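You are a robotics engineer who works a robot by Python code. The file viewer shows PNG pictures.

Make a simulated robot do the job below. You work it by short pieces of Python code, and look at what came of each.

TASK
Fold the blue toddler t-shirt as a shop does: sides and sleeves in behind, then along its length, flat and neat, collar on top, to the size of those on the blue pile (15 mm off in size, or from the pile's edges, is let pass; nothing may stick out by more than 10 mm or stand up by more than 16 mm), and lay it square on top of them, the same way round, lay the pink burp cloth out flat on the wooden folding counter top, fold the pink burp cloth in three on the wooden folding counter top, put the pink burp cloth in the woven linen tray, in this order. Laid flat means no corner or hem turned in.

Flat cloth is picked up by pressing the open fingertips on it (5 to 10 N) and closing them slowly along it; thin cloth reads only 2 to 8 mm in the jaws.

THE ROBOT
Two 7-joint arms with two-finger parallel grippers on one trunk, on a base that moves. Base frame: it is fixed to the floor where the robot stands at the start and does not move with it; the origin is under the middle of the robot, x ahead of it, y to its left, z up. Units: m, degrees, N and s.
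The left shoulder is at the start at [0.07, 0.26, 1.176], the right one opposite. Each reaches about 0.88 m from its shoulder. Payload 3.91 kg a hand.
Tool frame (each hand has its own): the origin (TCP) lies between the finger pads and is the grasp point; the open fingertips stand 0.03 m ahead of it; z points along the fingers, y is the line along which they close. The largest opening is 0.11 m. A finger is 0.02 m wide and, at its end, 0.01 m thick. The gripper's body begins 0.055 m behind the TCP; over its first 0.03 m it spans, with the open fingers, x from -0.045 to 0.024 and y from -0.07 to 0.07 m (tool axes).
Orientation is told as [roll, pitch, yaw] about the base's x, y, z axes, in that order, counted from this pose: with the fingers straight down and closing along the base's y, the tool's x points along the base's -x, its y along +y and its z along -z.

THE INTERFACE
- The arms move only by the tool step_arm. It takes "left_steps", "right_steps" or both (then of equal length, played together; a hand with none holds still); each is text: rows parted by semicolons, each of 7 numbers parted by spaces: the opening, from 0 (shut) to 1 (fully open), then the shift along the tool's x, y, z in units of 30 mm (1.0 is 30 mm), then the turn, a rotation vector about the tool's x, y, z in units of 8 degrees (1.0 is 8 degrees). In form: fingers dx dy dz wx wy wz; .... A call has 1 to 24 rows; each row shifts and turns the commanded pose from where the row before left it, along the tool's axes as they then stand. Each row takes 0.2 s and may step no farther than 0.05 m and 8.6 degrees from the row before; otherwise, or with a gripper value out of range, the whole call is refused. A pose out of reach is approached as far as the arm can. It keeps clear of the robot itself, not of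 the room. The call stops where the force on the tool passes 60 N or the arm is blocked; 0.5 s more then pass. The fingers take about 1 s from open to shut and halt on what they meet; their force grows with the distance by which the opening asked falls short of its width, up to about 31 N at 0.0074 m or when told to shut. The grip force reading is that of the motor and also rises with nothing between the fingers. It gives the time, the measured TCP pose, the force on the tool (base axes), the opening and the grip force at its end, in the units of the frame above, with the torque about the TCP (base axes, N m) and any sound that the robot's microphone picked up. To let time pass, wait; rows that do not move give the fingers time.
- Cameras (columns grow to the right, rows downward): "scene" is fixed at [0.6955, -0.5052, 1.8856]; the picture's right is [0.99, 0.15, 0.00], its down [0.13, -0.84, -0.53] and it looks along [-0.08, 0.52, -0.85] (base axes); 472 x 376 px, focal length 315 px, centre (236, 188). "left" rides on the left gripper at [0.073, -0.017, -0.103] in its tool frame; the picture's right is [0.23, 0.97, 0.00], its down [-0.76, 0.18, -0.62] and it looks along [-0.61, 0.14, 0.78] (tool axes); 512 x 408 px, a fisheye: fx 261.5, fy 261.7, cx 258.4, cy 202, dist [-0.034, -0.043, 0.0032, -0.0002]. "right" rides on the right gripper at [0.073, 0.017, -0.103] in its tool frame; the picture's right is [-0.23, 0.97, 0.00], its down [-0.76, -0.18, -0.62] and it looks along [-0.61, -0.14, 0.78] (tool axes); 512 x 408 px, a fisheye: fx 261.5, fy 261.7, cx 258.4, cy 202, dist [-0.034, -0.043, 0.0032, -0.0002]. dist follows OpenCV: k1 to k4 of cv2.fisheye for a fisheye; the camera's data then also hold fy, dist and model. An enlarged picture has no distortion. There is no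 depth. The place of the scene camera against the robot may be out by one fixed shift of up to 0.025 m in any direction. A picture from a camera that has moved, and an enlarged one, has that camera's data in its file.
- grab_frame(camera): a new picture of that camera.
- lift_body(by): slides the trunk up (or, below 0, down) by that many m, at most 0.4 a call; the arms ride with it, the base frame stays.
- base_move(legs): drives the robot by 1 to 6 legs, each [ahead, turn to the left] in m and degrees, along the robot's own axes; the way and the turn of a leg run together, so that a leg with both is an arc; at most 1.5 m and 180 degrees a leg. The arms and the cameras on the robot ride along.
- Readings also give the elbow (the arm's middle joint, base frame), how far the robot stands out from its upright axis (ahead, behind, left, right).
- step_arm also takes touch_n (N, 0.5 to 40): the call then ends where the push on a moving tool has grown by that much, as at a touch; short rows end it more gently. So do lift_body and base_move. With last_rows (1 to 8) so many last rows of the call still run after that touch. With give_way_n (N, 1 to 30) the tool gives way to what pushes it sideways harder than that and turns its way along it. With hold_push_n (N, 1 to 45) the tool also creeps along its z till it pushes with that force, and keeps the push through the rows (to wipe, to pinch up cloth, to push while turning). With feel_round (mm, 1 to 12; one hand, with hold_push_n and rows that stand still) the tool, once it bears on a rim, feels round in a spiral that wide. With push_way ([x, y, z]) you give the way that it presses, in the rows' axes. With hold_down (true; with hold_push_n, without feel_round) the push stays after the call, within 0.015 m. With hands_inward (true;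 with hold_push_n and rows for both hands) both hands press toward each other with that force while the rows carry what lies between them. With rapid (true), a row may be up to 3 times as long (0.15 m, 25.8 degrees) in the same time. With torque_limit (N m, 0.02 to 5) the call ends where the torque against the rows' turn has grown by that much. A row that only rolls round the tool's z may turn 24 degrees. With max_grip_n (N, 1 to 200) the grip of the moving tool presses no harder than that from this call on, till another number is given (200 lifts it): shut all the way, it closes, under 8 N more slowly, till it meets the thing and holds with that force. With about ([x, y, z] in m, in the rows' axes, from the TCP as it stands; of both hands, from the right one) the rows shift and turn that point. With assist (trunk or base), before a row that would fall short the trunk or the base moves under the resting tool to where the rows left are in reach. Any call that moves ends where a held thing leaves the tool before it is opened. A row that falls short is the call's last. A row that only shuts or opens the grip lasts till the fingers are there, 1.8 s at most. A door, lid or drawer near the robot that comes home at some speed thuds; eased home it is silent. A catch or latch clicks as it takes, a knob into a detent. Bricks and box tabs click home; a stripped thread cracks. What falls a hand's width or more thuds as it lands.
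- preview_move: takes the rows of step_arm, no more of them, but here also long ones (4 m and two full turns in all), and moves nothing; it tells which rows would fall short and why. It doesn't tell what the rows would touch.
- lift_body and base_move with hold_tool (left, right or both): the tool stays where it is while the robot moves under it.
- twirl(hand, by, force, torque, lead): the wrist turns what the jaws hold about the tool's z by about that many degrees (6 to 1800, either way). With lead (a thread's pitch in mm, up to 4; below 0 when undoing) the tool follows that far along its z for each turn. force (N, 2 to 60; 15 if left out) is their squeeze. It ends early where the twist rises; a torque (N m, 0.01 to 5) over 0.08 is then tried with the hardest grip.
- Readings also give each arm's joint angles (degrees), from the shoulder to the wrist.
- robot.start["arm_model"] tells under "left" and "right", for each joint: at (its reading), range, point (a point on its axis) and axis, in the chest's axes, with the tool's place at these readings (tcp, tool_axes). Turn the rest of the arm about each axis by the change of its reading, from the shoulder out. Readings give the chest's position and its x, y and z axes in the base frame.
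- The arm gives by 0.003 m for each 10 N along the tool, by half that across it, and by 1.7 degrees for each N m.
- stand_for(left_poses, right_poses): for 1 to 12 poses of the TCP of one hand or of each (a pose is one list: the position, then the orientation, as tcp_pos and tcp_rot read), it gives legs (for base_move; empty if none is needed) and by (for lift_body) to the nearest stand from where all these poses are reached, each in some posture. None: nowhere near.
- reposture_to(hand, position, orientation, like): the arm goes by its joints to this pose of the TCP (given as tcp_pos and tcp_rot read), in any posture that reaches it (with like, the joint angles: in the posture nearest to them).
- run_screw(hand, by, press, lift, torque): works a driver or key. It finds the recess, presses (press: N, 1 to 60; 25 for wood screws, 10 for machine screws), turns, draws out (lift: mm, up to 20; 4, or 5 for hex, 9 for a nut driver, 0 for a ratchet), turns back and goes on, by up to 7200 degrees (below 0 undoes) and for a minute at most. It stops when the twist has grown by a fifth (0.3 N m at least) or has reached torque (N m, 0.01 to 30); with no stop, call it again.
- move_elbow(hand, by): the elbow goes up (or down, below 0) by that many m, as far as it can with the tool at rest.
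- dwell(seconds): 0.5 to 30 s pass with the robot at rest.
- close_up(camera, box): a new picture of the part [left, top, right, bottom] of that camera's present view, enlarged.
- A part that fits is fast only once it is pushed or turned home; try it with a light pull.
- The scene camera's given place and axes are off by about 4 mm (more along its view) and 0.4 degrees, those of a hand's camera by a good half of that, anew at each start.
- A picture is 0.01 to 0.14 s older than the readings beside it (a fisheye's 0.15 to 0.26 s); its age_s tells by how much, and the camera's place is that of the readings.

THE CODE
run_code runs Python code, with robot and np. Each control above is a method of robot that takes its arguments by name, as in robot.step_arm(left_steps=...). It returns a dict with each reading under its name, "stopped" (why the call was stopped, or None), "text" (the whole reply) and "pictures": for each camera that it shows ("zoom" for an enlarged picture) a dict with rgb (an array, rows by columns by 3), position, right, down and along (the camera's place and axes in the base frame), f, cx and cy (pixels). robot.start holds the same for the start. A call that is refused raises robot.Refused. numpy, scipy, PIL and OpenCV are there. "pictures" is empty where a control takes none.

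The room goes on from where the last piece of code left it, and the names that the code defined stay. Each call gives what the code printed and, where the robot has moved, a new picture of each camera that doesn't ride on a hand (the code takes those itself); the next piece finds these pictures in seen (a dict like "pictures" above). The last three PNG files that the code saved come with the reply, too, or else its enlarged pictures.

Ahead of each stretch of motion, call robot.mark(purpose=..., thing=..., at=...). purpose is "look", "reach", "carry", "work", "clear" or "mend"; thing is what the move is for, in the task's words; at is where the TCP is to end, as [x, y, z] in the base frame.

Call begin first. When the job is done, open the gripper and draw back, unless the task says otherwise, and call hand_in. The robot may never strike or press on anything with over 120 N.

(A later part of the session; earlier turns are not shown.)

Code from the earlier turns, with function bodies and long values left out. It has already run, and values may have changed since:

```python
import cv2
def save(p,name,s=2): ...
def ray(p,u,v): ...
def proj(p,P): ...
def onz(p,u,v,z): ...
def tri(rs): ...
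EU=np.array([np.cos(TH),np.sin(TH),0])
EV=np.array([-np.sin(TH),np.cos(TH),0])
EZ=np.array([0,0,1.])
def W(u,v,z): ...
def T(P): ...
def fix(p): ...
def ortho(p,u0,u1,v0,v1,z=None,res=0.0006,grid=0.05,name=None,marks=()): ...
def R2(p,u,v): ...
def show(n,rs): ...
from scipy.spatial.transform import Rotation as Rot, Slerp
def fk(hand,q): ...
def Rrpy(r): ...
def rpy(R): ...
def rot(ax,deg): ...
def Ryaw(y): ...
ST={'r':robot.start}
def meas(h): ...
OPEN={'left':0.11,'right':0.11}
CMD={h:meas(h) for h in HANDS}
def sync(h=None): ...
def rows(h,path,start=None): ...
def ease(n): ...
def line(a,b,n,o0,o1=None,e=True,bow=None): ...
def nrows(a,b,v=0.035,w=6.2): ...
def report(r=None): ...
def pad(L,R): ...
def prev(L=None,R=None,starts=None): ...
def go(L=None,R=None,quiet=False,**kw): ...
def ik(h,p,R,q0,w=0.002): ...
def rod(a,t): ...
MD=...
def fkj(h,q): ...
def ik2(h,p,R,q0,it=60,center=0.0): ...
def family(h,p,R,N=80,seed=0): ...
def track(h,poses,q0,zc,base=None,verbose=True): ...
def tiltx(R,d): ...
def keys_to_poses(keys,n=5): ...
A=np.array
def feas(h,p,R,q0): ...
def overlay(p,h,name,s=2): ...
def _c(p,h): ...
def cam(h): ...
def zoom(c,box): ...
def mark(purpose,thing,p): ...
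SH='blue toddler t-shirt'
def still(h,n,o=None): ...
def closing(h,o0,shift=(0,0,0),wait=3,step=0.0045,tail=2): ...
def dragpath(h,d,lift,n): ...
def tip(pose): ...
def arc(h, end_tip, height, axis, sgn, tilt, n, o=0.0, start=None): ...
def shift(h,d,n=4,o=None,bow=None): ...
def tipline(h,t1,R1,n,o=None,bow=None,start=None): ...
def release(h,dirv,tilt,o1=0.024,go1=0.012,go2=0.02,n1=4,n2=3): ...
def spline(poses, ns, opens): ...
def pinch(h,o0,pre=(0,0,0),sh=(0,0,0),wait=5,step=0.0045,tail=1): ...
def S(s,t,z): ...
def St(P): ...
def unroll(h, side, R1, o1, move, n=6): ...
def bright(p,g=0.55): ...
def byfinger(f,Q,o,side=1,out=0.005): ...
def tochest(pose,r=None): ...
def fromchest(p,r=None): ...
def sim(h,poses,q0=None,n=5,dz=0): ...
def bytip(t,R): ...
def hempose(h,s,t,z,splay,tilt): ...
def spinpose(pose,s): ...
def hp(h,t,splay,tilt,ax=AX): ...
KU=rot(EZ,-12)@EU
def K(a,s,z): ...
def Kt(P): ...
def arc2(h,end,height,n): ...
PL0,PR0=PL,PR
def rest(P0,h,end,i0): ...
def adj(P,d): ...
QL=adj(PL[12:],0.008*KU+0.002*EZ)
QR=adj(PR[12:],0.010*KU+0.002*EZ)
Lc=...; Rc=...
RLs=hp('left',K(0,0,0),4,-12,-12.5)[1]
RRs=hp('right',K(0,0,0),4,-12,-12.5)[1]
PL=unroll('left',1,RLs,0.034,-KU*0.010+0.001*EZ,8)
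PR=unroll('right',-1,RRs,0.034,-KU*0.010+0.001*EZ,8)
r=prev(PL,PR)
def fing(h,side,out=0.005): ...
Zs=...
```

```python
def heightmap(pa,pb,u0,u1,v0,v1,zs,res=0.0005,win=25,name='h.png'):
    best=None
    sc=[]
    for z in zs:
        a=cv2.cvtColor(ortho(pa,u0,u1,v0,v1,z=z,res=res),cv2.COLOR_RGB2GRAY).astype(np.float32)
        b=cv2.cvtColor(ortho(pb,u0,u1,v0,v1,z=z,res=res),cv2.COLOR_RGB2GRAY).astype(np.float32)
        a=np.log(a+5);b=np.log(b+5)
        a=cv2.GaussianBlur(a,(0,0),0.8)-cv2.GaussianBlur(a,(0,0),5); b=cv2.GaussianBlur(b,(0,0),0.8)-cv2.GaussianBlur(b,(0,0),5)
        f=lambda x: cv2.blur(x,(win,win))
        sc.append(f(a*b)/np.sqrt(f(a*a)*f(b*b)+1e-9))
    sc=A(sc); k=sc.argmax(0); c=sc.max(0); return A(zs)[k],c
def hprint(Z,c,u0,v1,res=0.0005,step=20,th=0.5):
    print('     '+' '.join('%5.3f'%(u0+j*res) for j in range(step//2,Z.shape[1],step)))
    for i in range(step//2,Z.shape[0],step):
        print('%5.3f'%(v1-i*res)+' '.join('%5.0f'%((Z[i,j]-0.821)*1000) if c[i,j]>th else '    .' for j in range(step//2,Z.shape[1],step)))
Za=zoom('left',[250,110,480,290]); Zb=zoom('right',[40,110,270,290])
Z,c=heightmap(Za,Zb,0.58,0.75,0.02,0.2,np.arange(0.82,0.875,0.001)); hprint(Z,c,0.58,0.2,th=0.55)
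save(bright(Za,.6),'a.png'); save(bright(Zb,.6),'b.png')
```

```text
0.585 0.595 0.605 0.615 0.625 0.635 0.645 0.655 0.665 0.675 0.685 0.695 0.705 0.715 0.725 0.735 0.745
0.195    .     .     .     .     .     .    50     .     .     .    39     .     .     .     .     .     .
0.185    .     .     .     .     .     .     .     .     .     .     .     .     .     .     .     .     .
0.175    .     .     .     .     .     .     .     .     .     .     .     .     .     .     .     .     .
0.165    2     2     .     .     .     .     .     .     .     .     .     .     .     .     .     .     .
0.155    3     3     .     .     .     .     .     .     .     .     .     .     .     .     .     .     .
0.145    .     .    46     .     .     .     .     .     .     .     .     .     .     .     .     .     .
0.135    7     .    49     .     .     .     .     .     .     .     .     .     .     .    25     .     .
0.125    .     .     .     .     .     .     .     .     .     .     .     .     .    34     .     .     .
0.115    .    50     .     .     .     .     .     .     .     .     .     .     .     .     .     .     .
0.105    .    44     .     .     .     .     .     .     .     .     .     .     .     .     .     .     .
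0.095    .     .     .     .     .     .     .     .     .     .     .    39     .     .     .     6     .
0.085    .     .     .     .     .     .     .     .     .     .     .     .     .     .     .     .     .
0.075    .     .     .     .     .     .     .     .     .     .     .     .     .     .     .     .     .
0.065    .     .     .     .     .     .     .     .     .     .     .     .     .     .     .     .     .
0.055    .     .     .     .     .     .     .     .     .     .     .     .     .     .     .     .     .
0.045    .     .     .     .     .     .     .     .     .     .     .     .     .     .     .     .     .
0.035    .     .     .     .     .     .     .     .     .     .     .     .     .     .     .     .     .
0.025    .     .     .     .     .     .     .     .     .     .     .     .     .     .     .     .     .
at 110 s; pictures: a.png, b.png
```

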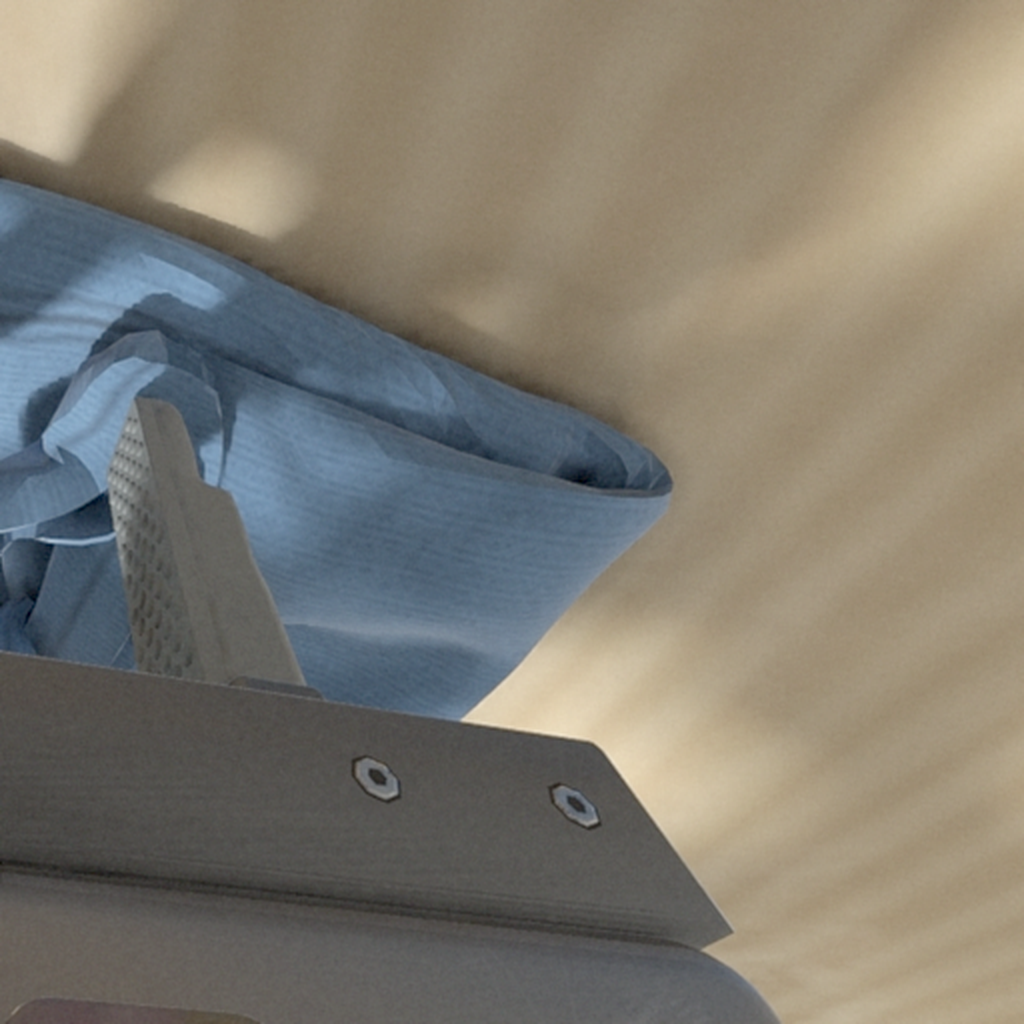

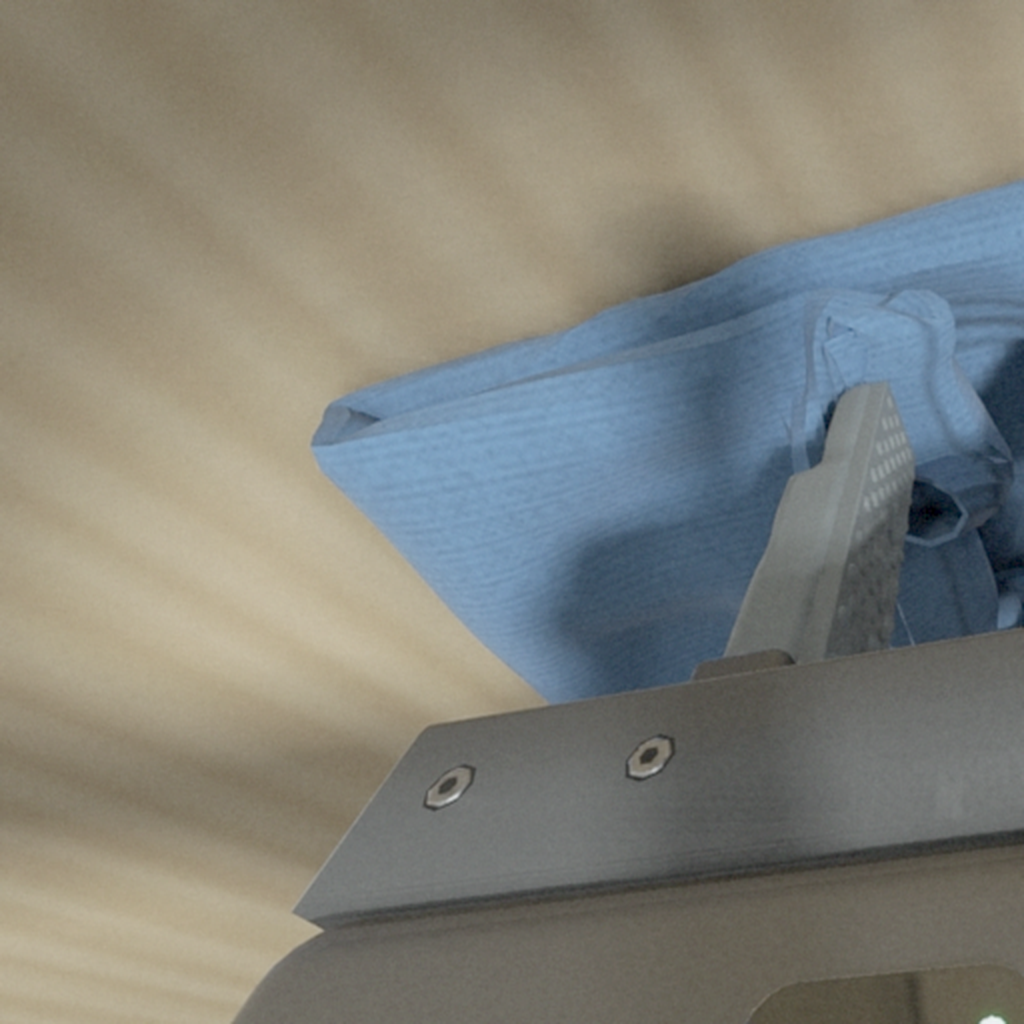

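```python
sync(); CMD['left']=(CMD['left'][0],RLs); CMD['right']=(CMD['right'][0],RRs)
def stroke(h,side,R,pts,ns,o=0.034):
    return spline([CMD[h]]+[byfinger(p,R,o,side) for p in pts],ns,[OPEN[h]]+[o]*len(pts))
PL=stroke('left',1,RLs,[K(0.108,0.057,0.860),K(0.126,0.052,0.855),K(0.122,0.050,0.8465),K(0.060,0.050,0.8455)],[2,2,2,8])
PR=stroke('right',-1,RRs,[K(0.108,-0.048,0.860),K(0.126,-0.047,0.855),K(0.122,-0.047,0.8465),K(0.060,-0.047,0.8455)],[2,2,2,8])
r=prev(PL,PR)
if 'every row' in r['text']:
    mark('work',SH,PL[-1][0]); go(PL,PR); print(Kt(fing('left',1)),Kt(fing('right',-1)))
    Zl=zoom('left',[130,55,430,285]);Zr=zoom('right',[90,55,390,285]); save(bright(Zl,.6),'a.png'); save(bright(Zr,.6),'b.png')
    Zs=zoom('scene',[200,130,300,210]); ortho(Zs,0.46,0.8,-0.03,0.27,z=0.832,res=0.0004,grid=0.02,name='c.png');
```

```text
every row is in reach
t 113.2 stopped None
left uvz [0.5667 0.1787 0.8791] rot [-12.0, -4.1, -93.0] err [ 0.6 -0.  -0.2] F [-0.2 -0.2 -0.4] open 0.0342 grip 0.0 elbow [0.69 0.4  1.22] q [84.3, 8.6, -113.8, 117.7, -65.3, -4.7, 93.9]
right uvz [0.5455 0.0798 0.8786] rot [12.2, -3.9, 85.0] err [ 0.4 -0.  -0.7] F [-0.  -0.1  0.3] open 0.0336 grip 0.3 elbow [ 0.69 -0.14  1.22] q [84.9, 3.0, -115.8, 119.3, -58.5, -9.6, 125.7]
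[0.06   0.05   0.8455] [ 0.06   -0.047   0.8455]
at 114 s; pictures: scene, a.png, b.png, c.png
```

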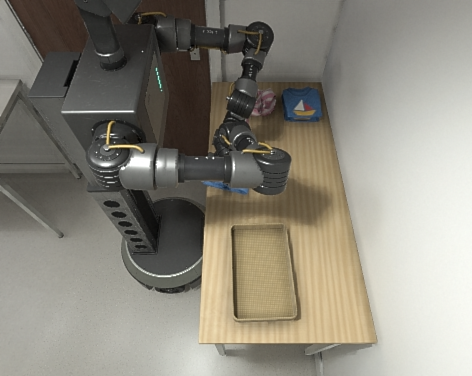

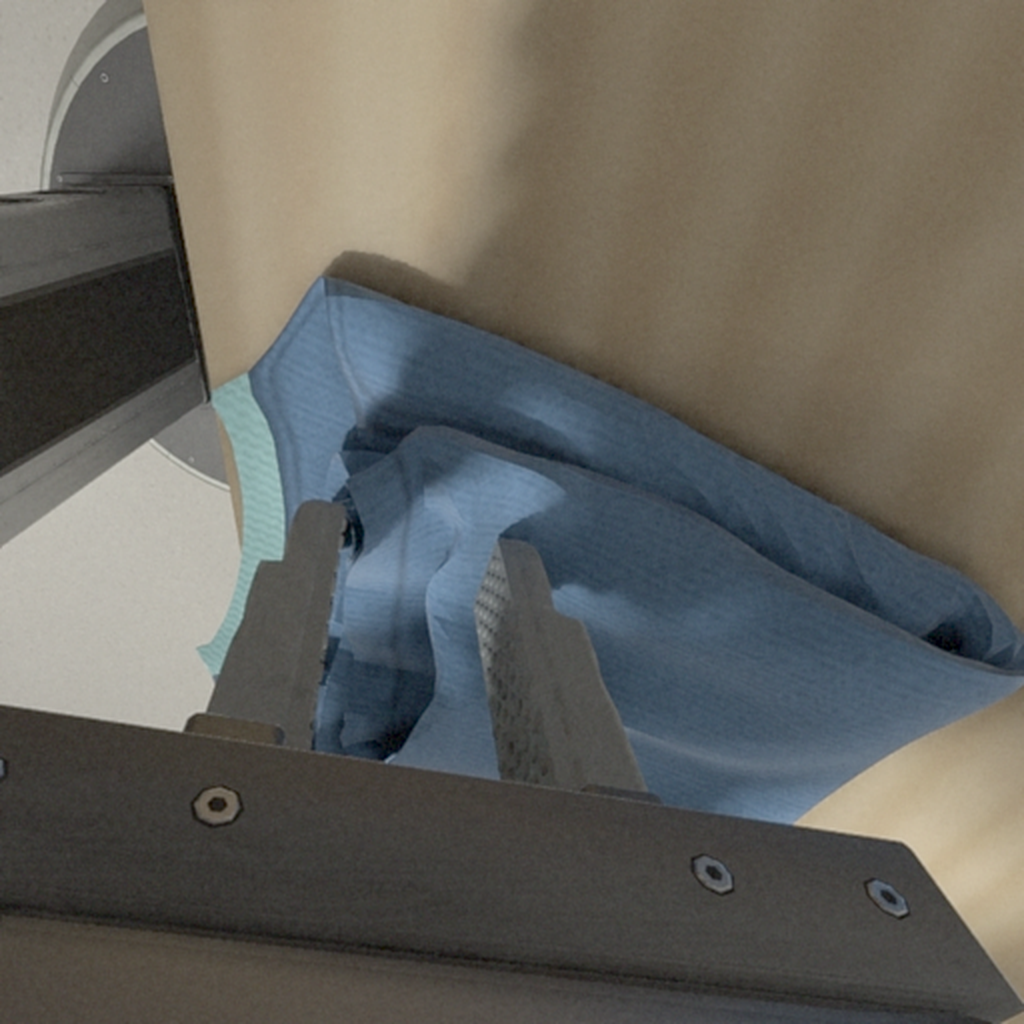

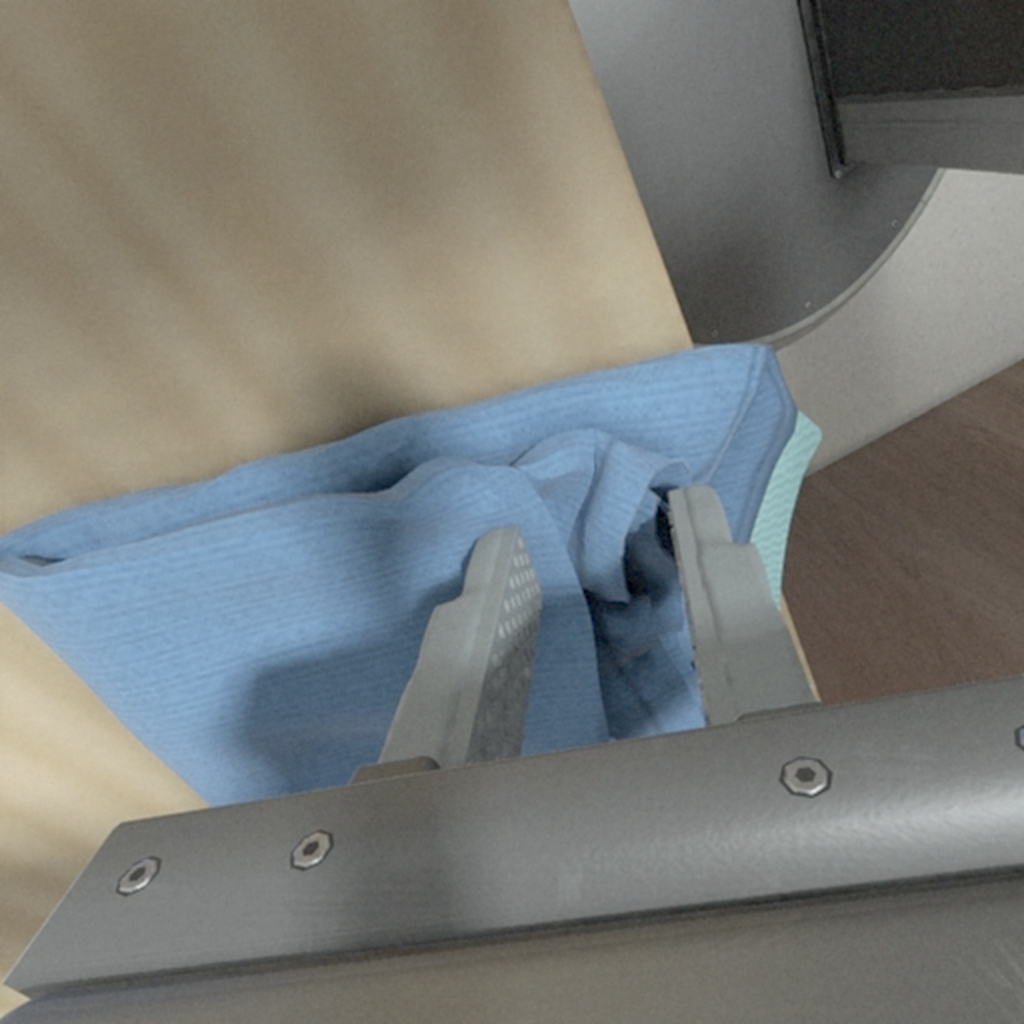

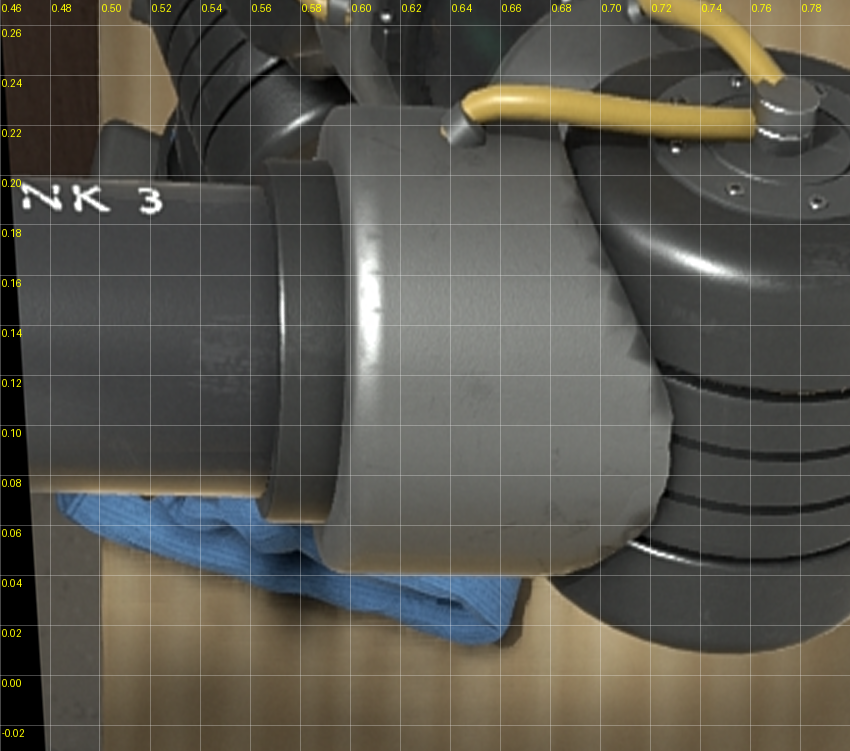

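```python
pl,pr=CMD['left'][0],CMD['right'][0]
PL=spline([CMD['left'],(pl+0.03*EZ+0.003*KU,RLs),(W(0.66,0.17,0.99),Ryaw(-102))],[3,6],[0.034]*3)
PR=spline([CMD['right'],(pr+0.03*EZ+0.003*KU,RRs),(W(0.62,-0.10,0.98),Ryaw(78))],[3,6],[0.034]*3)
r=prev(PL,PR)
if 'every row' in r['text']:
    mark('clear',SH,PL[-1][0]); go(PL,PR)
    Zl=zoom('left',[110,60,340,250]);Zr=zoom('right',[170,100,400,290]); save(bright(Zl,.7),'a.png'); save(bright(Zr,.7),'b.png')
    Zs=zoom('scene',[195,135,280,205]); ortho(Zs,0.46,0.8,-0.03,0.27,z=0.832,res=0.0004,grid=0.02,name='c.png');
```

```text
every row is in reach
Traceback (most recent call last):
  File "code68", line 7, in <module>
    mark('clear',SH,PL[-1][0]); go(PL,PR)
                                ~~^^^^^^^
  File "code9", line 54, in go
    r=robot.step_arm(**k); ST['r']=r; LOG.append(r['text'])
Refused: row 9 steps farther than a row can; nothing moved
at 114 s; pictures: scene
```

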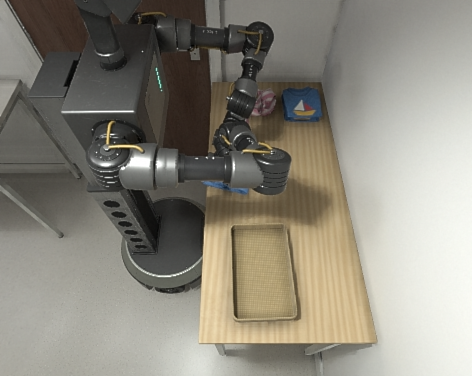

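```python
from scipy.interpolate import PchipInterpolator, CubicHermiteSpline
def spline(poses,ns,opens):
    ks=np.r_[0,np.cumsum(ns)]; X=A([p for p,R in poses])
    d=PchipInterpolator(ks,X).derivative()(ks); d[0]=0.4*(X[1]-X[0])/ns[0]; d[-1]=0.4*(X[-1]-X[-2])/ns[-1]
    P=CubicHermiteSpline(ks,X,d); Oo=PchipInterpolator(ks,A(opens,float)); sl=Slerp(ks,Rot.from_matrix([R for p,R in poses]))
    return [(P(k),sl([k]).as_matrix()[0],float(Oo(k))) for k in range(1,ks[-1]+1)]
def okrows(h,P):
    a=A([[float(x) for x in r.split()] for r in rows(h,P).split(';')])
    return round(np.linalg.norm(a[:,1:4],axis=1).max()*0.03,4),round(np.linalg.norm(a[:,4:],axis=1).max()*8,2)
PL=spline([CMD['left'],(pl+0.03*EZ+0.003*KU,RLs),(W(0.66,0.17,0.99),Ryaw(-102))],[3,7],[0.034]*3)
PR=spline([CMD['right'],(pr+0.03*EZ+0.003*KU,RRs),(W(0.62,-0.10,0.98),Ryaw(78))],[3,7],[0.034]*3)
print(okrows('left',PL),okrows('right',PR))
mark('clear',SH,PL[-1][0]); go(PL,PR)
Zl=zoom('left',[110,60,340,250]);Zr=zoom('right',[170,100,400,290]); save(bright(Zl,.7),'a.png'); save(bright(Zr,.7),'b.png')
Zs=zoom('scene',[195,135,280,205]); ortho(Zs,0.46,0.8,-0.03,0.27,z=0.832,res=0.0004,grid=0.02,name='c.png');
```

```text
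(np.float64(0.0223), np.float64(1.81)) (np.float64(0.0399), np.float64(1.81))
t 116.0 stopped None
left uvz [0.6605 0.1697 0.9901] rot [-0.2, 0.0, -93.4] err [ 0.5 -0.3  0.1] F [ 0.1 -0.1  0.2] open 0.0342 grip 0.0 elbow [0.68 0.39 1.33] q [100.7, 8.1, -107.5, 115.9, -71.1, 3.0, 93.9]
right uvz [ 0.6199 -0.1003  0.9803] rot [-0.1, 0.0, 86.7] err [-0.1 -0.3  0.3] F [ 0.2  0.4 -0.2] open 0.0335 grip 0.1 elbow [ 0.66 -0.31  1.34] q [105.0, 28.3, -118.5, 136.3, -65.9, -5.6, 116.2]
at 116 s; pictures: scene, a.png, b.png, c.png
```

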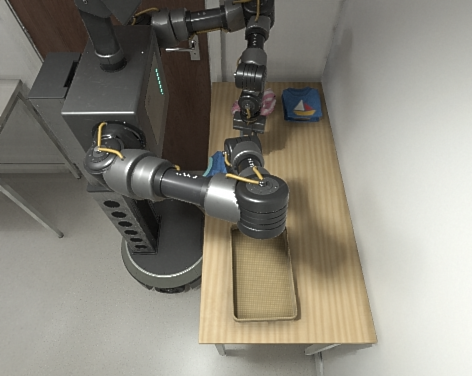

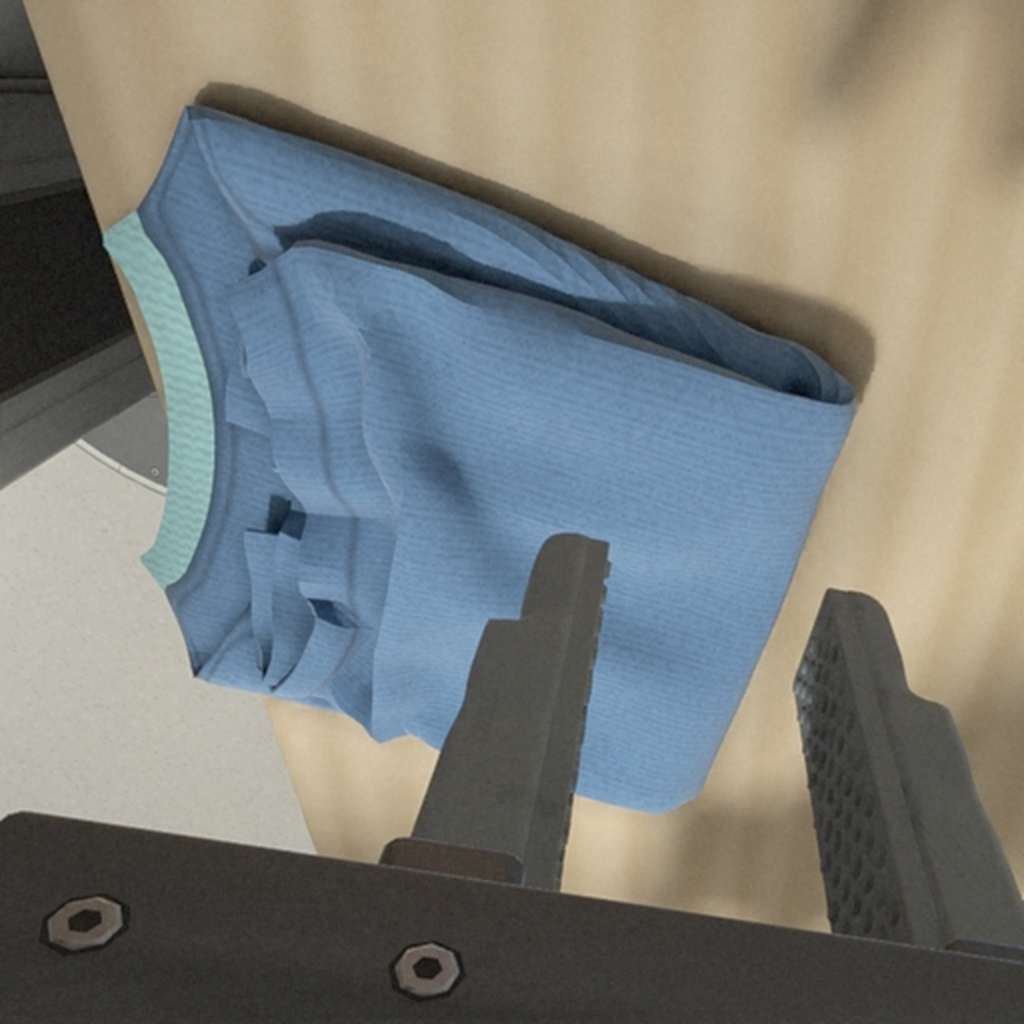

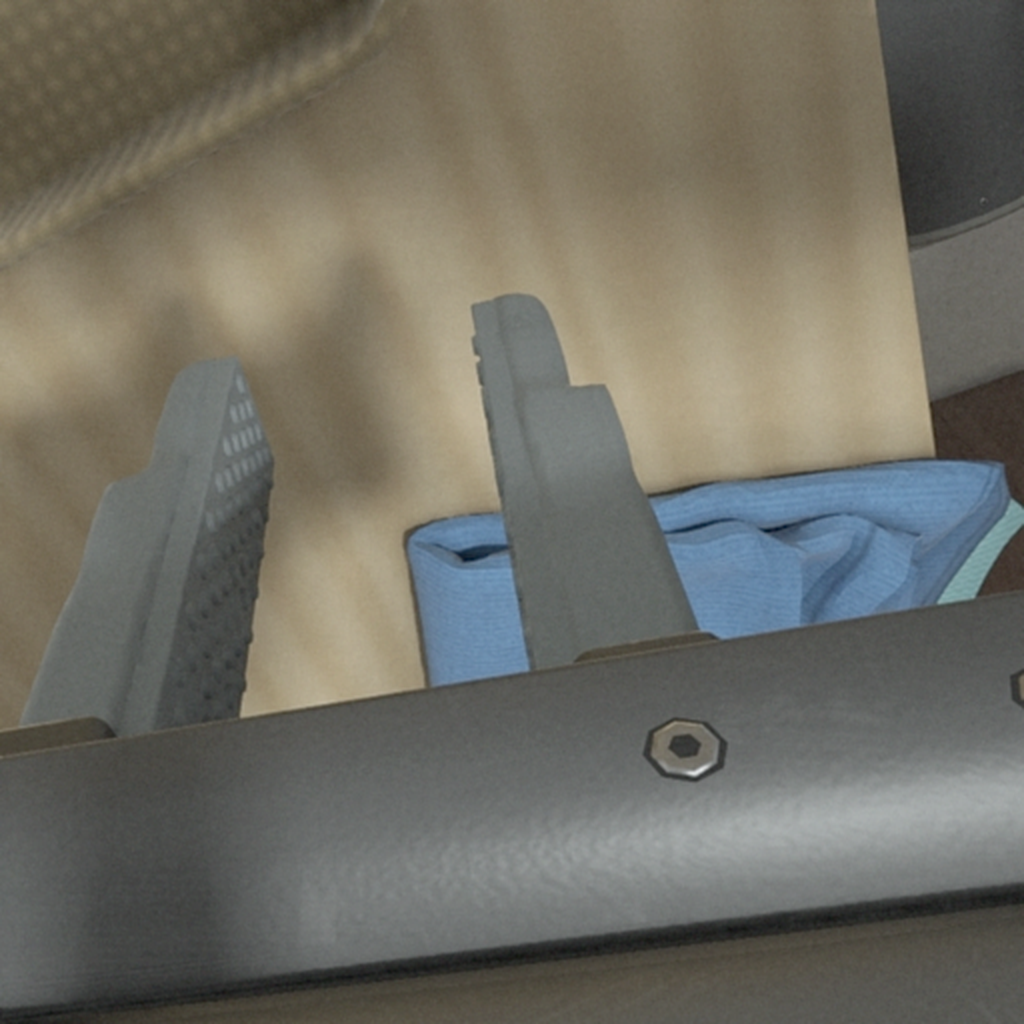

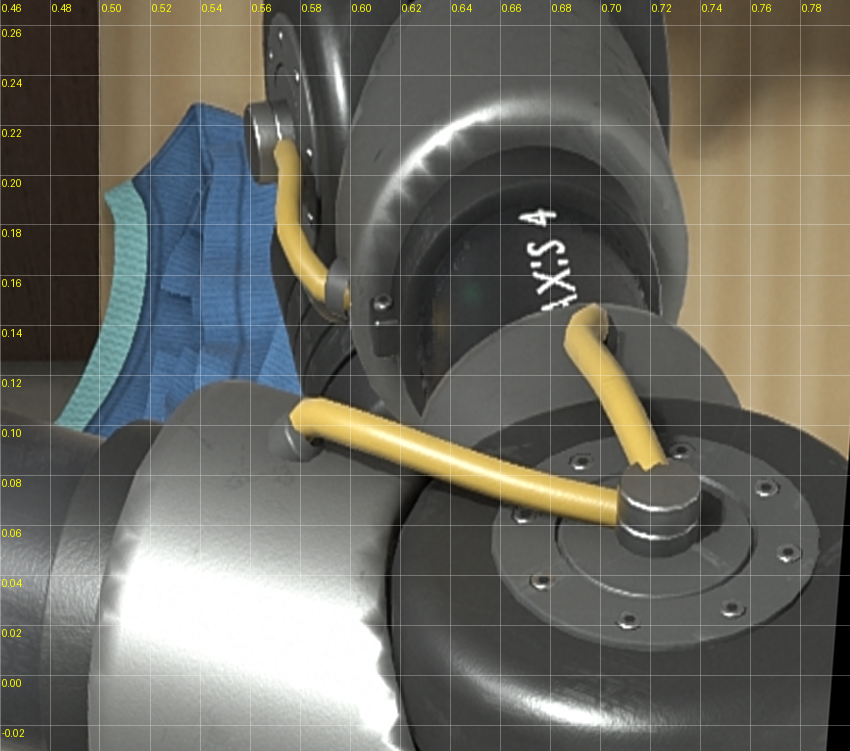

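```python
Lc=cam('left')
q=dict(Zl); q['rgb']=bright(Zl,.7)
ortho(q,0.46,0.76,-0.03,0.27,z=0.826,res=0.00035,grid=0.02,name='a.png')
ortho(q,0.46,0.76,-0.03,0.27,z=0.845,res=0.00035,grid=0.02,name='b.png')
show('near fold top corner',[R2(Zl,668,812),R2(Zr,458,566)])
show('near fold apex',[R2(Zl,697,795),R2(Zr,407,541)])
show('near shoulder',[R2(Zl,195,676),R2(Zr,1001,464)])
show('far shoulder',[R2(Zl,189,107),ray(fix(Zs),*proj(fix(Zs),W(0.538,0.229,0.832)))])
show('wave',[R2(Zl,380,742),R2(Zr,735,521)])
ZP=zoom('scene',[268,76,338,132]); ortho(ZP,0.80,1.06,0.36,0.66,z=0.848,res=0.00035,grid=0.02,name='c.png');
```

```text
near fold top corner [0.6489 0.0203 0.8465] [0.0032 0.0032]
near fold apex [0.6616 0.0153 0.8318] [0.0013 0.0013]
near shoulder [0.4842 0.0654 0.8303] [0.0007 0.0007]
far shoulder [0.5377 0.2297 0.8311] [0.0003 0.0003]
wave [0.5565 0.0464 0.8416] [0.0069 0.0069]
at 116 s; pictures: a.png, b.png, c.png
```

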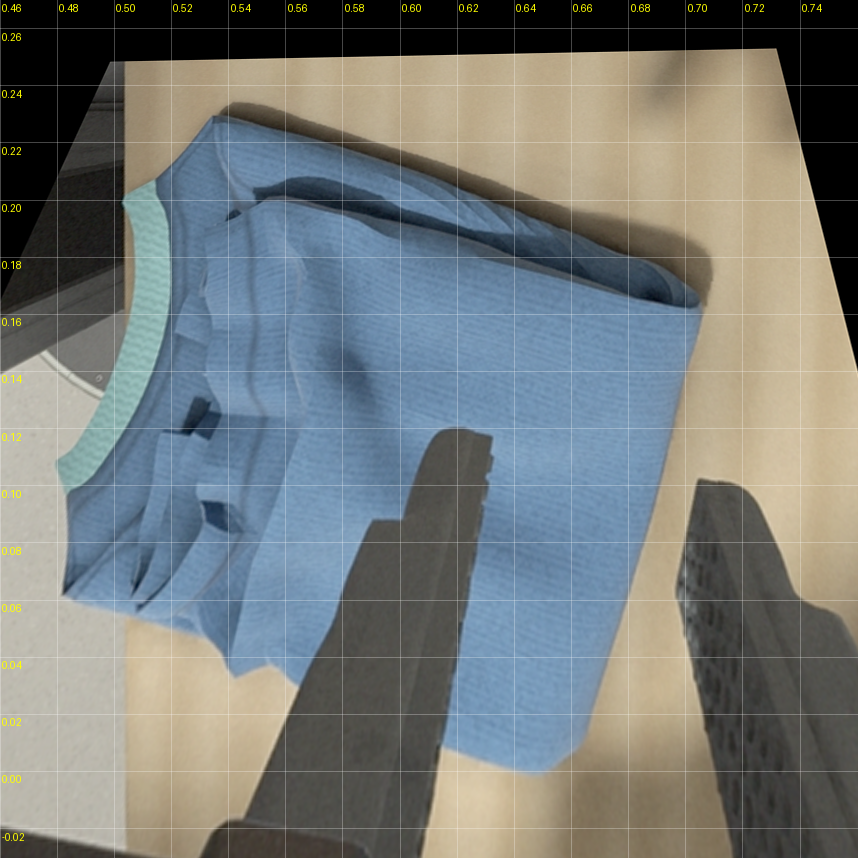

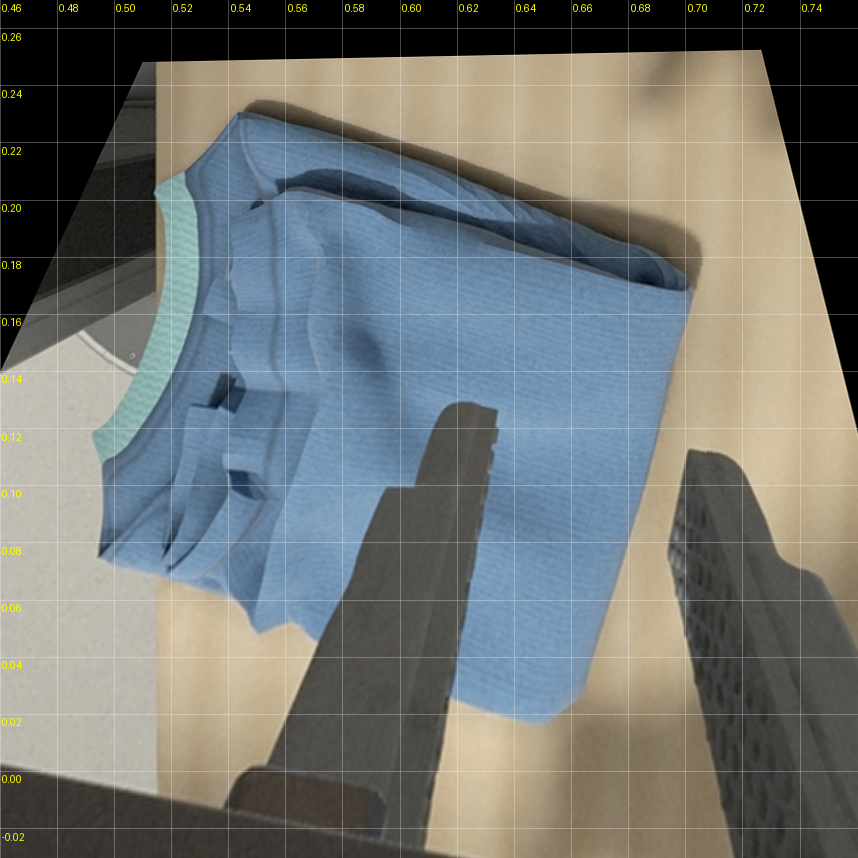

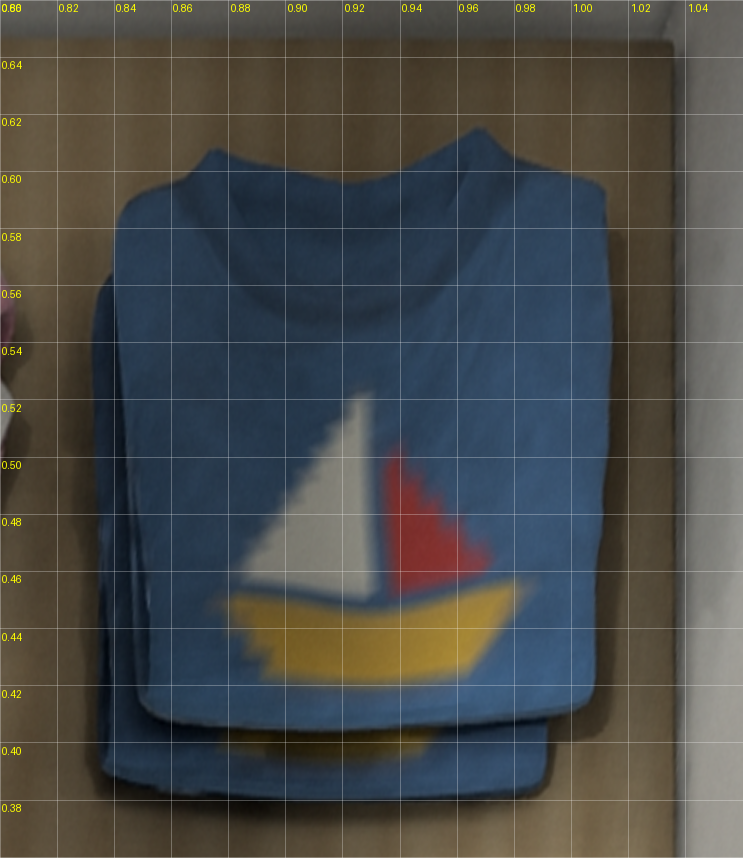

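```python
def laypose(u,v,z,tilt,lean=0,yaw=1.5):
    R=rot(EZ,1.5)@rot(EU,tilt)@rot(EV,-lean)@Ryaw(yaw-1.5)
    return bytip(W(u,v,z),R)
print(T(laypose(0,0,0,30)[1][:,2]))
for y0 in (-106,-286):
  for dz in (0,-0.1):
    print('== yaw',y0,'dz',dz)
    y1=y0+107.5
    keys=[bytip(W(.667,.099,.825),Ryaw(y0)),bytip(W(.60,.12,1.05),Ryaw(y0)),bytip(W(.78,.3,1.07),Ryaw(y0+55)),laypose(.926,.63,1.04,28,0,y1),laypose(.926,.54,.95,38,0,y1),laypose(.926,.435,.865,48,0,y1)]
    sim('left',keys,q0=[85,5,-115,100,-62,-10,80 if y0==-106 else -100],dz=dz)
```

```text
[-0.01308847  0.49982866 -0.8660254 ]
== yaw -106 dz 0
left [  86.   -5. -117.   94.  -63.   -6.   82.] err 0.0 elbow [0.68 0.31 1.23] wrist [0.67 0.1  1.05]
left [ 121.   -1. -108.  124.  -58.   16.  108.] err 0.0 elbow [0.64 0.33 1.46] wrist [0.6  0.12 1.27]
left [ 121.   21. -124.  100.  -63.   25.  115.] err 0.0 elbow [0.63 0.48 1.44] wrist [0.78 0.3  1.29]
left [  94.   11. -147.   12.  -82.   29.   93.] err 0.0109 elbow [0.69 0.42 1.27] wrist [0.92 0.52 1.23]
left [  84.   -1. -147.   10.  -82.   18.  107.] err 0.0068 elbow [0.68 0.35 1.2 ] wrist [0.92 0.4  1.12]
left [  73.  -12. -147.    8.  -84.    9.  120.] err 0.0448 elbow [0.66 0.27 1.14] wrist [0.88 0.28 1.03]
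== yaw -106 dz -0.1
left [ 101.   -4. -115.  104.  -63.    4.   90.] err 0.0 elbow [0.68 0.31 1.23] wrist [0.67 0.1  1.05]
left [ 134.    3. -103.  121.  -56.   32.  106.] err 0.0 elbow [0.59 0.36 1.43] wrist [0.6  0.12 1.27]
left [ 133.   18. -127.   96.  -65.   38.  111.] err 0.0 elbow [0.59 0.46 1.41] wrist [0.78 0.3  1.29]
left [ 109.   14. -147.   26.  -84.   26.   96.] err 0.0176 elbow [0.67 0.44 1.26] wrist [0.91 0.52 1.23]
left [ 100.    4. -147.   33.  -84.   18.  114.] err 0.0049 elbow [0.69 0.38 1.21] wrist [0.92 0.41 1.12]
left [  91.   -7. -147.   33.  -84.   11.  129.] err 0.0289 elbow [0.69 0.3  1.15] wrist [0.9  0.28 1.02]
== yaw -286 dz 0
left [  86.   -5. -117.   94.  -63.   -6.  -98.] err 0.0 elbow [0.68 0.31 1.23] wrist [0.67 0.1  1.05]
left [ 121.   -1. -108.  124.  -57.   16.  -72.] err 0.0 elbow [0.64 0.33 1.46] wrist [0.6  0.12 1.27]
left [ 121.   21. -124.  100.  -63.   25.  -65.] err 0.0 elbow [0.63 0.48 1.44] wrist [0.78 0.3  1.29]
left [  94.   10. -147.   10.  -82.   29.  -87.] err 0.0113 elbow [0.69 0.42 1.27] wrist [0.92 0.52 1.23]
left [  84.   -1. -147.   10.  -82.   18.  -73.] err 0.0069 elbow [0.68 0.35 1.2 ] wrist [0.92 0.4  1.12]
left [  74.  -12. -147.    9.  -84.    9.  -60.] err 0.0449 elbow [0.66 0.27 1.14] wrist [0.88 0.28 1.03]
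== yaw -286 dz -0.1
left [ 101.   -5. -115.  104.  -63.    4.  -90.] err 0.0 elbow [0.68 0.31 1.23] wrist [0.67 0.1  1.05]
left [ 134.    3. -103.  121.  -56.   32.  -74.] err 0.0 elbow [0.59 0.36 1.43] wrist [0.6  0.12 1.27]
left [ 133.   18. -127.   96.  -65.   38.  -69.] err 0.0 elbow [0.59 0.46 1.41] wrist [0.78 0.3  1.29]
left [ 109.   14. -147.   26.  -84.   26.  -84.] err 0.0177 elbow [0.67 0.44 1.26] wrist [0.91 0.52 1.23]
left [ 100.    4. -147.   33.  -84.   18.  -66.] err 0.0049 elbow [0.69 0.38 1.21] wrist [0.92 0.41 1.12]
left [  91.   -7. -147.   33.  -84.   11.  -51.] err 0.0289 elbow [0.69 0.3  1.15] wrist [0.9  0.28 1.02]
at 116 s; pictures: none, as the robot has not moved
```

```python
def fake(turn=0,ahead=0,dz=0,r=None):
    r=dict(r or ST['r']); c=A(r['chest position']); Rc_=A(r['chest axes']).T
    Rn=rot(EZ,turn)@Rc_; r['chest position']=c+Rn[:,0]*ahead+EZ*dz; r['chest axes']=Rn.T; return r
def sim2(h,poses,q0,r,n=5,pr=True):
    q=A(q0,float); lo,hi=MD[h][5].T; worst=0; mm=99
    for i,ps in enumerate(keys_to_poses(poses,n)):
        p,R=tochest(ps,r)
        q,e,pts=ik2(h,p,R,q,it=20,center=0.3); q,e,pts=ik2(h,p,R,q,it=30); worst=max(worst,e); m=np.min(np.minimum(q-lo,hi-q)); mm=min(mm,m)
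        if pr and i%n==0: print(h,np.round(q),'err',round(e,4),'elbow',np.round(T(fromchest(pts[3],r)),2))
    return round(worst,4),round(mm)
y0=-106;y1=1.5
def keysfor(t0,t1,lean=0): return [bytip(W(.667,.099,.825),Ryaw(y0)),bytip(W(.60,.12,1.05),Ryaw(y0)),bytip(W(.78,.3,1.07),Ryaw(y0+55)),laypose(.926,.63,1.04,t0,lean,y1),laypose(.926,.54,.95,(t0+t1)/2,lean,y1),laypose(.926,.42,.865,t1,lean,y1)]
for turn in (0,-10,-20,-30):
    for dz in (0,-0.08):
        print(turn,dz,[(t0,t1,sim2('left',keysfor(t0,t1),[85,5,-115,100,-62,-10,80],fake(turn,0,dz),pr=False)) for t0,t1 in ((25,35),(28,48))])
sim2('left',keysfor(28,48),[85,5,-115,100,-62,-10,80],fake(-20,0,0))
```

```text
0 0 [(25, 35, (np.float64(0.0295), 0)), (28, 48, (np.float64(0.0463), 0))]
0 -0.08 [(25, 35, (np.float64(0.0237), 0)), (28, 48, (np.float64(0.0313), 0))]
-10 0 [(25, 35, (np.float64(0.0002), 3)), (28, 48, (np.float64(0.0104), 0))]
-10 -0.08 [(25, 35, (np.float64(0.0001), 0)), (28, 48, (np.float64(0.0156), 0))]
-20 0 [(25, 35, (np.float64(0.0001), 0)), (28, 48, (np.float64(0.0001), 0))]
-20 -0.08 [(25, 35, (np.float64(0.0251), 0)), (28, 48, (np.float64(0.028), 0))]
-30 0 [(25, 35, (np.float64(0.0548), 0)), (28, 48, (np.float64(0.0557), 0))]
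-30 -0.08 [(25, 35, (np.float64(0.1028), 0)), (28, 48, (np.float64(0.1041), 0))]
left [  86.   16. -120.  115.  -62.  -16.   99.] err 0.0 elbow [0.77 0.28 1.23]
left [ 139.    4. -136.  143.  -30.    7.  124.] err 0.0 elbow [0.65 0.24 1.54]
left [ 131.   50. -130.  122.  -71.   18.  124.] err 0.0 elbow [0.69 0.51 1.43]
left [ 119.   52. -147.   64.  -80.    5.  116.] err 0.0001 elbow [0.71 0.52 1.36]
left [ 103.   39. -146.   70.  -77.    1.  139.] err 0.0 elbow [0.75 0.44 1.32]
left [  85.   16. -147.   50.  -82.    7.  148.] err 0.0001 elbow [0.77 0.29 1.21]
at 116 s; pictures: none, as the robot has not moved
```

```python
mark('reach',SH,CMD['left'][0])
r=robot.base_move(legs=[[0,-19]],hold_tool='left'); ST['r']=r; sync(); report(); print(r['robot x, y, heading'],r['stands out'])
Zs=zoom('scene',[195,135,280,205]); ortho(Zs,0.46,0.8,-0.03,0.27,z=0.832,res=0.0004,grid=0.02,name='c.png'); save(Zs,'a.png')
```

```text
t 119.8 stopped None
left uvz [0.6607 0.1693 0.99  ] rot [0.0, -0.1, -93.5] err [0. 0. 0.] F [ 0.1 -0.2  0. ] open 0.0342 grip 0.1 elbow [0.77 0.37 1.33] q [101.6, 28.4, -110.8, 136.3, -72.0, -3.8, 111.7]
right uvz [ 0.5335 -0.2117  0.9798] rot [0.0, 0.1, 67.3] err [0. 0. 0.] F [-0.1  0.3  0.4] open 0.0335 grip 0.0 elbow [ 0.5  -0.42  1.34] q [104.4, 28.2, -118.2, 136.0, -66.2, -5.8, 116.3]
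[0.2298, 0.138, -9.8] [0.48, 0.28, 0.49, 0.49]
at 120 s; pictures: scene, c.png, a.png
```

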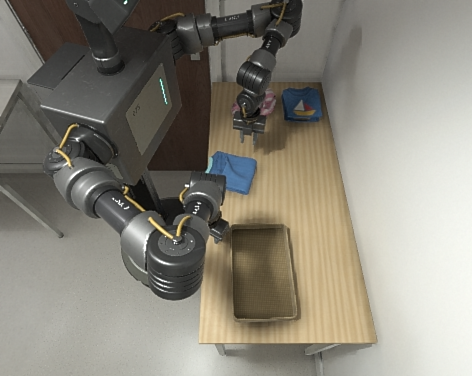

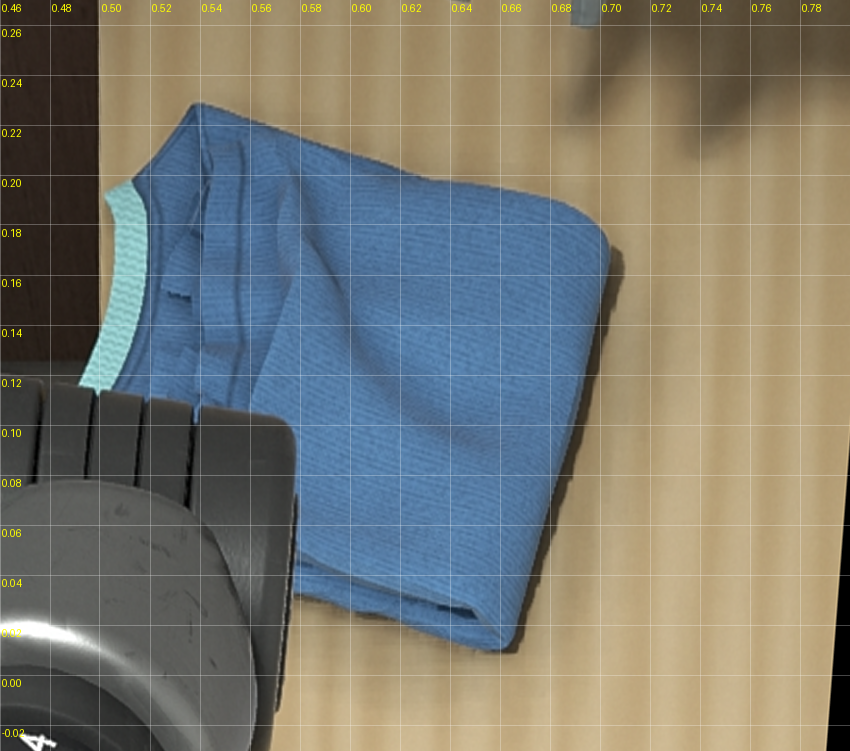

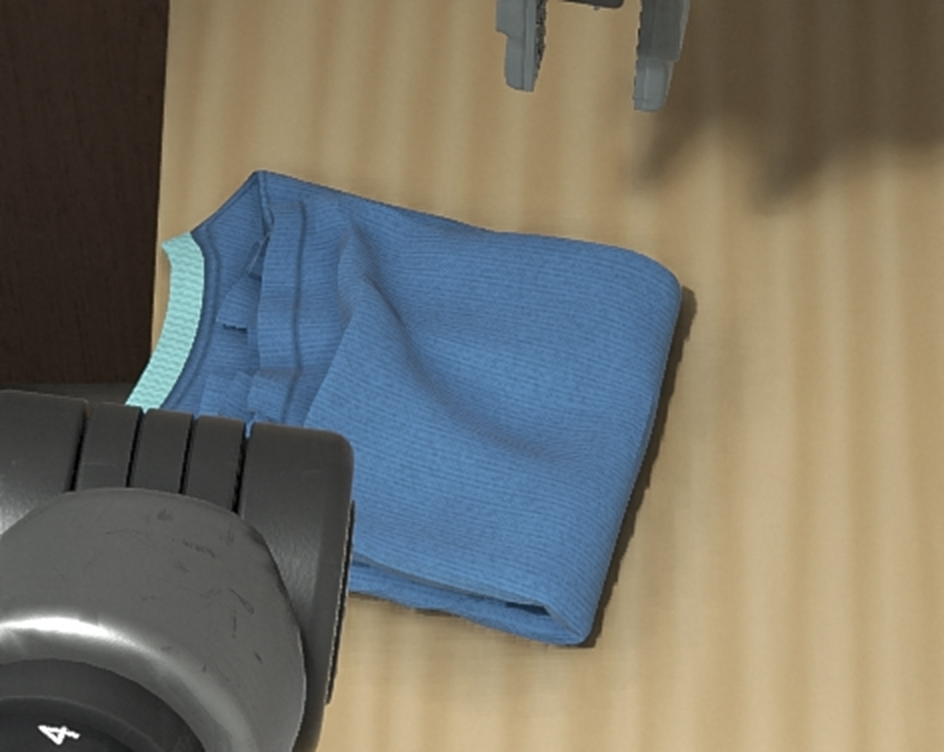

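```python
CMD['left']=(CMD['left'][0],Ryaw(-102))
PU=rot(EZ,-16)@EU; PV=rot(EZ,-16)@EV; O=0.043
Rg=tiltx(Ryaw(-106),3)
c=W(0.686,0.093,0)+PU*(0.009-O/2)
g=bytip(c+0.833*EZ,Rg)
PL=spline([CMD['left'],(g[0]+0.035*EZ,Rg),g],[6,4],[0.034,O,O])
r=prev(PL)
if 'every row' in r['text']:
    mark('reach',SH,g[0]); go(PL,quiet=True)
    go(still('left',6),hold_push_n=7)
    Zl=zoom('left',[130,55,390,265]); save(bright(Zl,.7),'a.png'); Zs=zoom('scene',[215,145,275,200]); save(bright(Zs,.7),'b.png')
```

```text
every row is in reach
t 123.5 stopped None
left uvz [0.6749 0.0954 0.8551] rot [-3.0, 0.1, -97.8] err [-0.6 -0.6 -7.9] F [0.5 0.5 5.4] open 0.043 grip 0.1 elbow [0.77 0.28 1.23] q [86.4, 15.5, -119.3, 109.8, -62.1, -10.2, 94.0]
right uvz [ 0.5333 -0.2115  0.98  ] rot [0.0, 0.1, 67.3] err [-0.3  0.1  0.2] F [0.  0.2 0.3] open 0.0335 grip 0.0 elbow [ 0.5  -0.42  1.34] q [104.5, 28.2, -118.2, 136.1, -66.2, -5.8, 116.3]
at 124 s; pictures: scene, a.png, b.png
```

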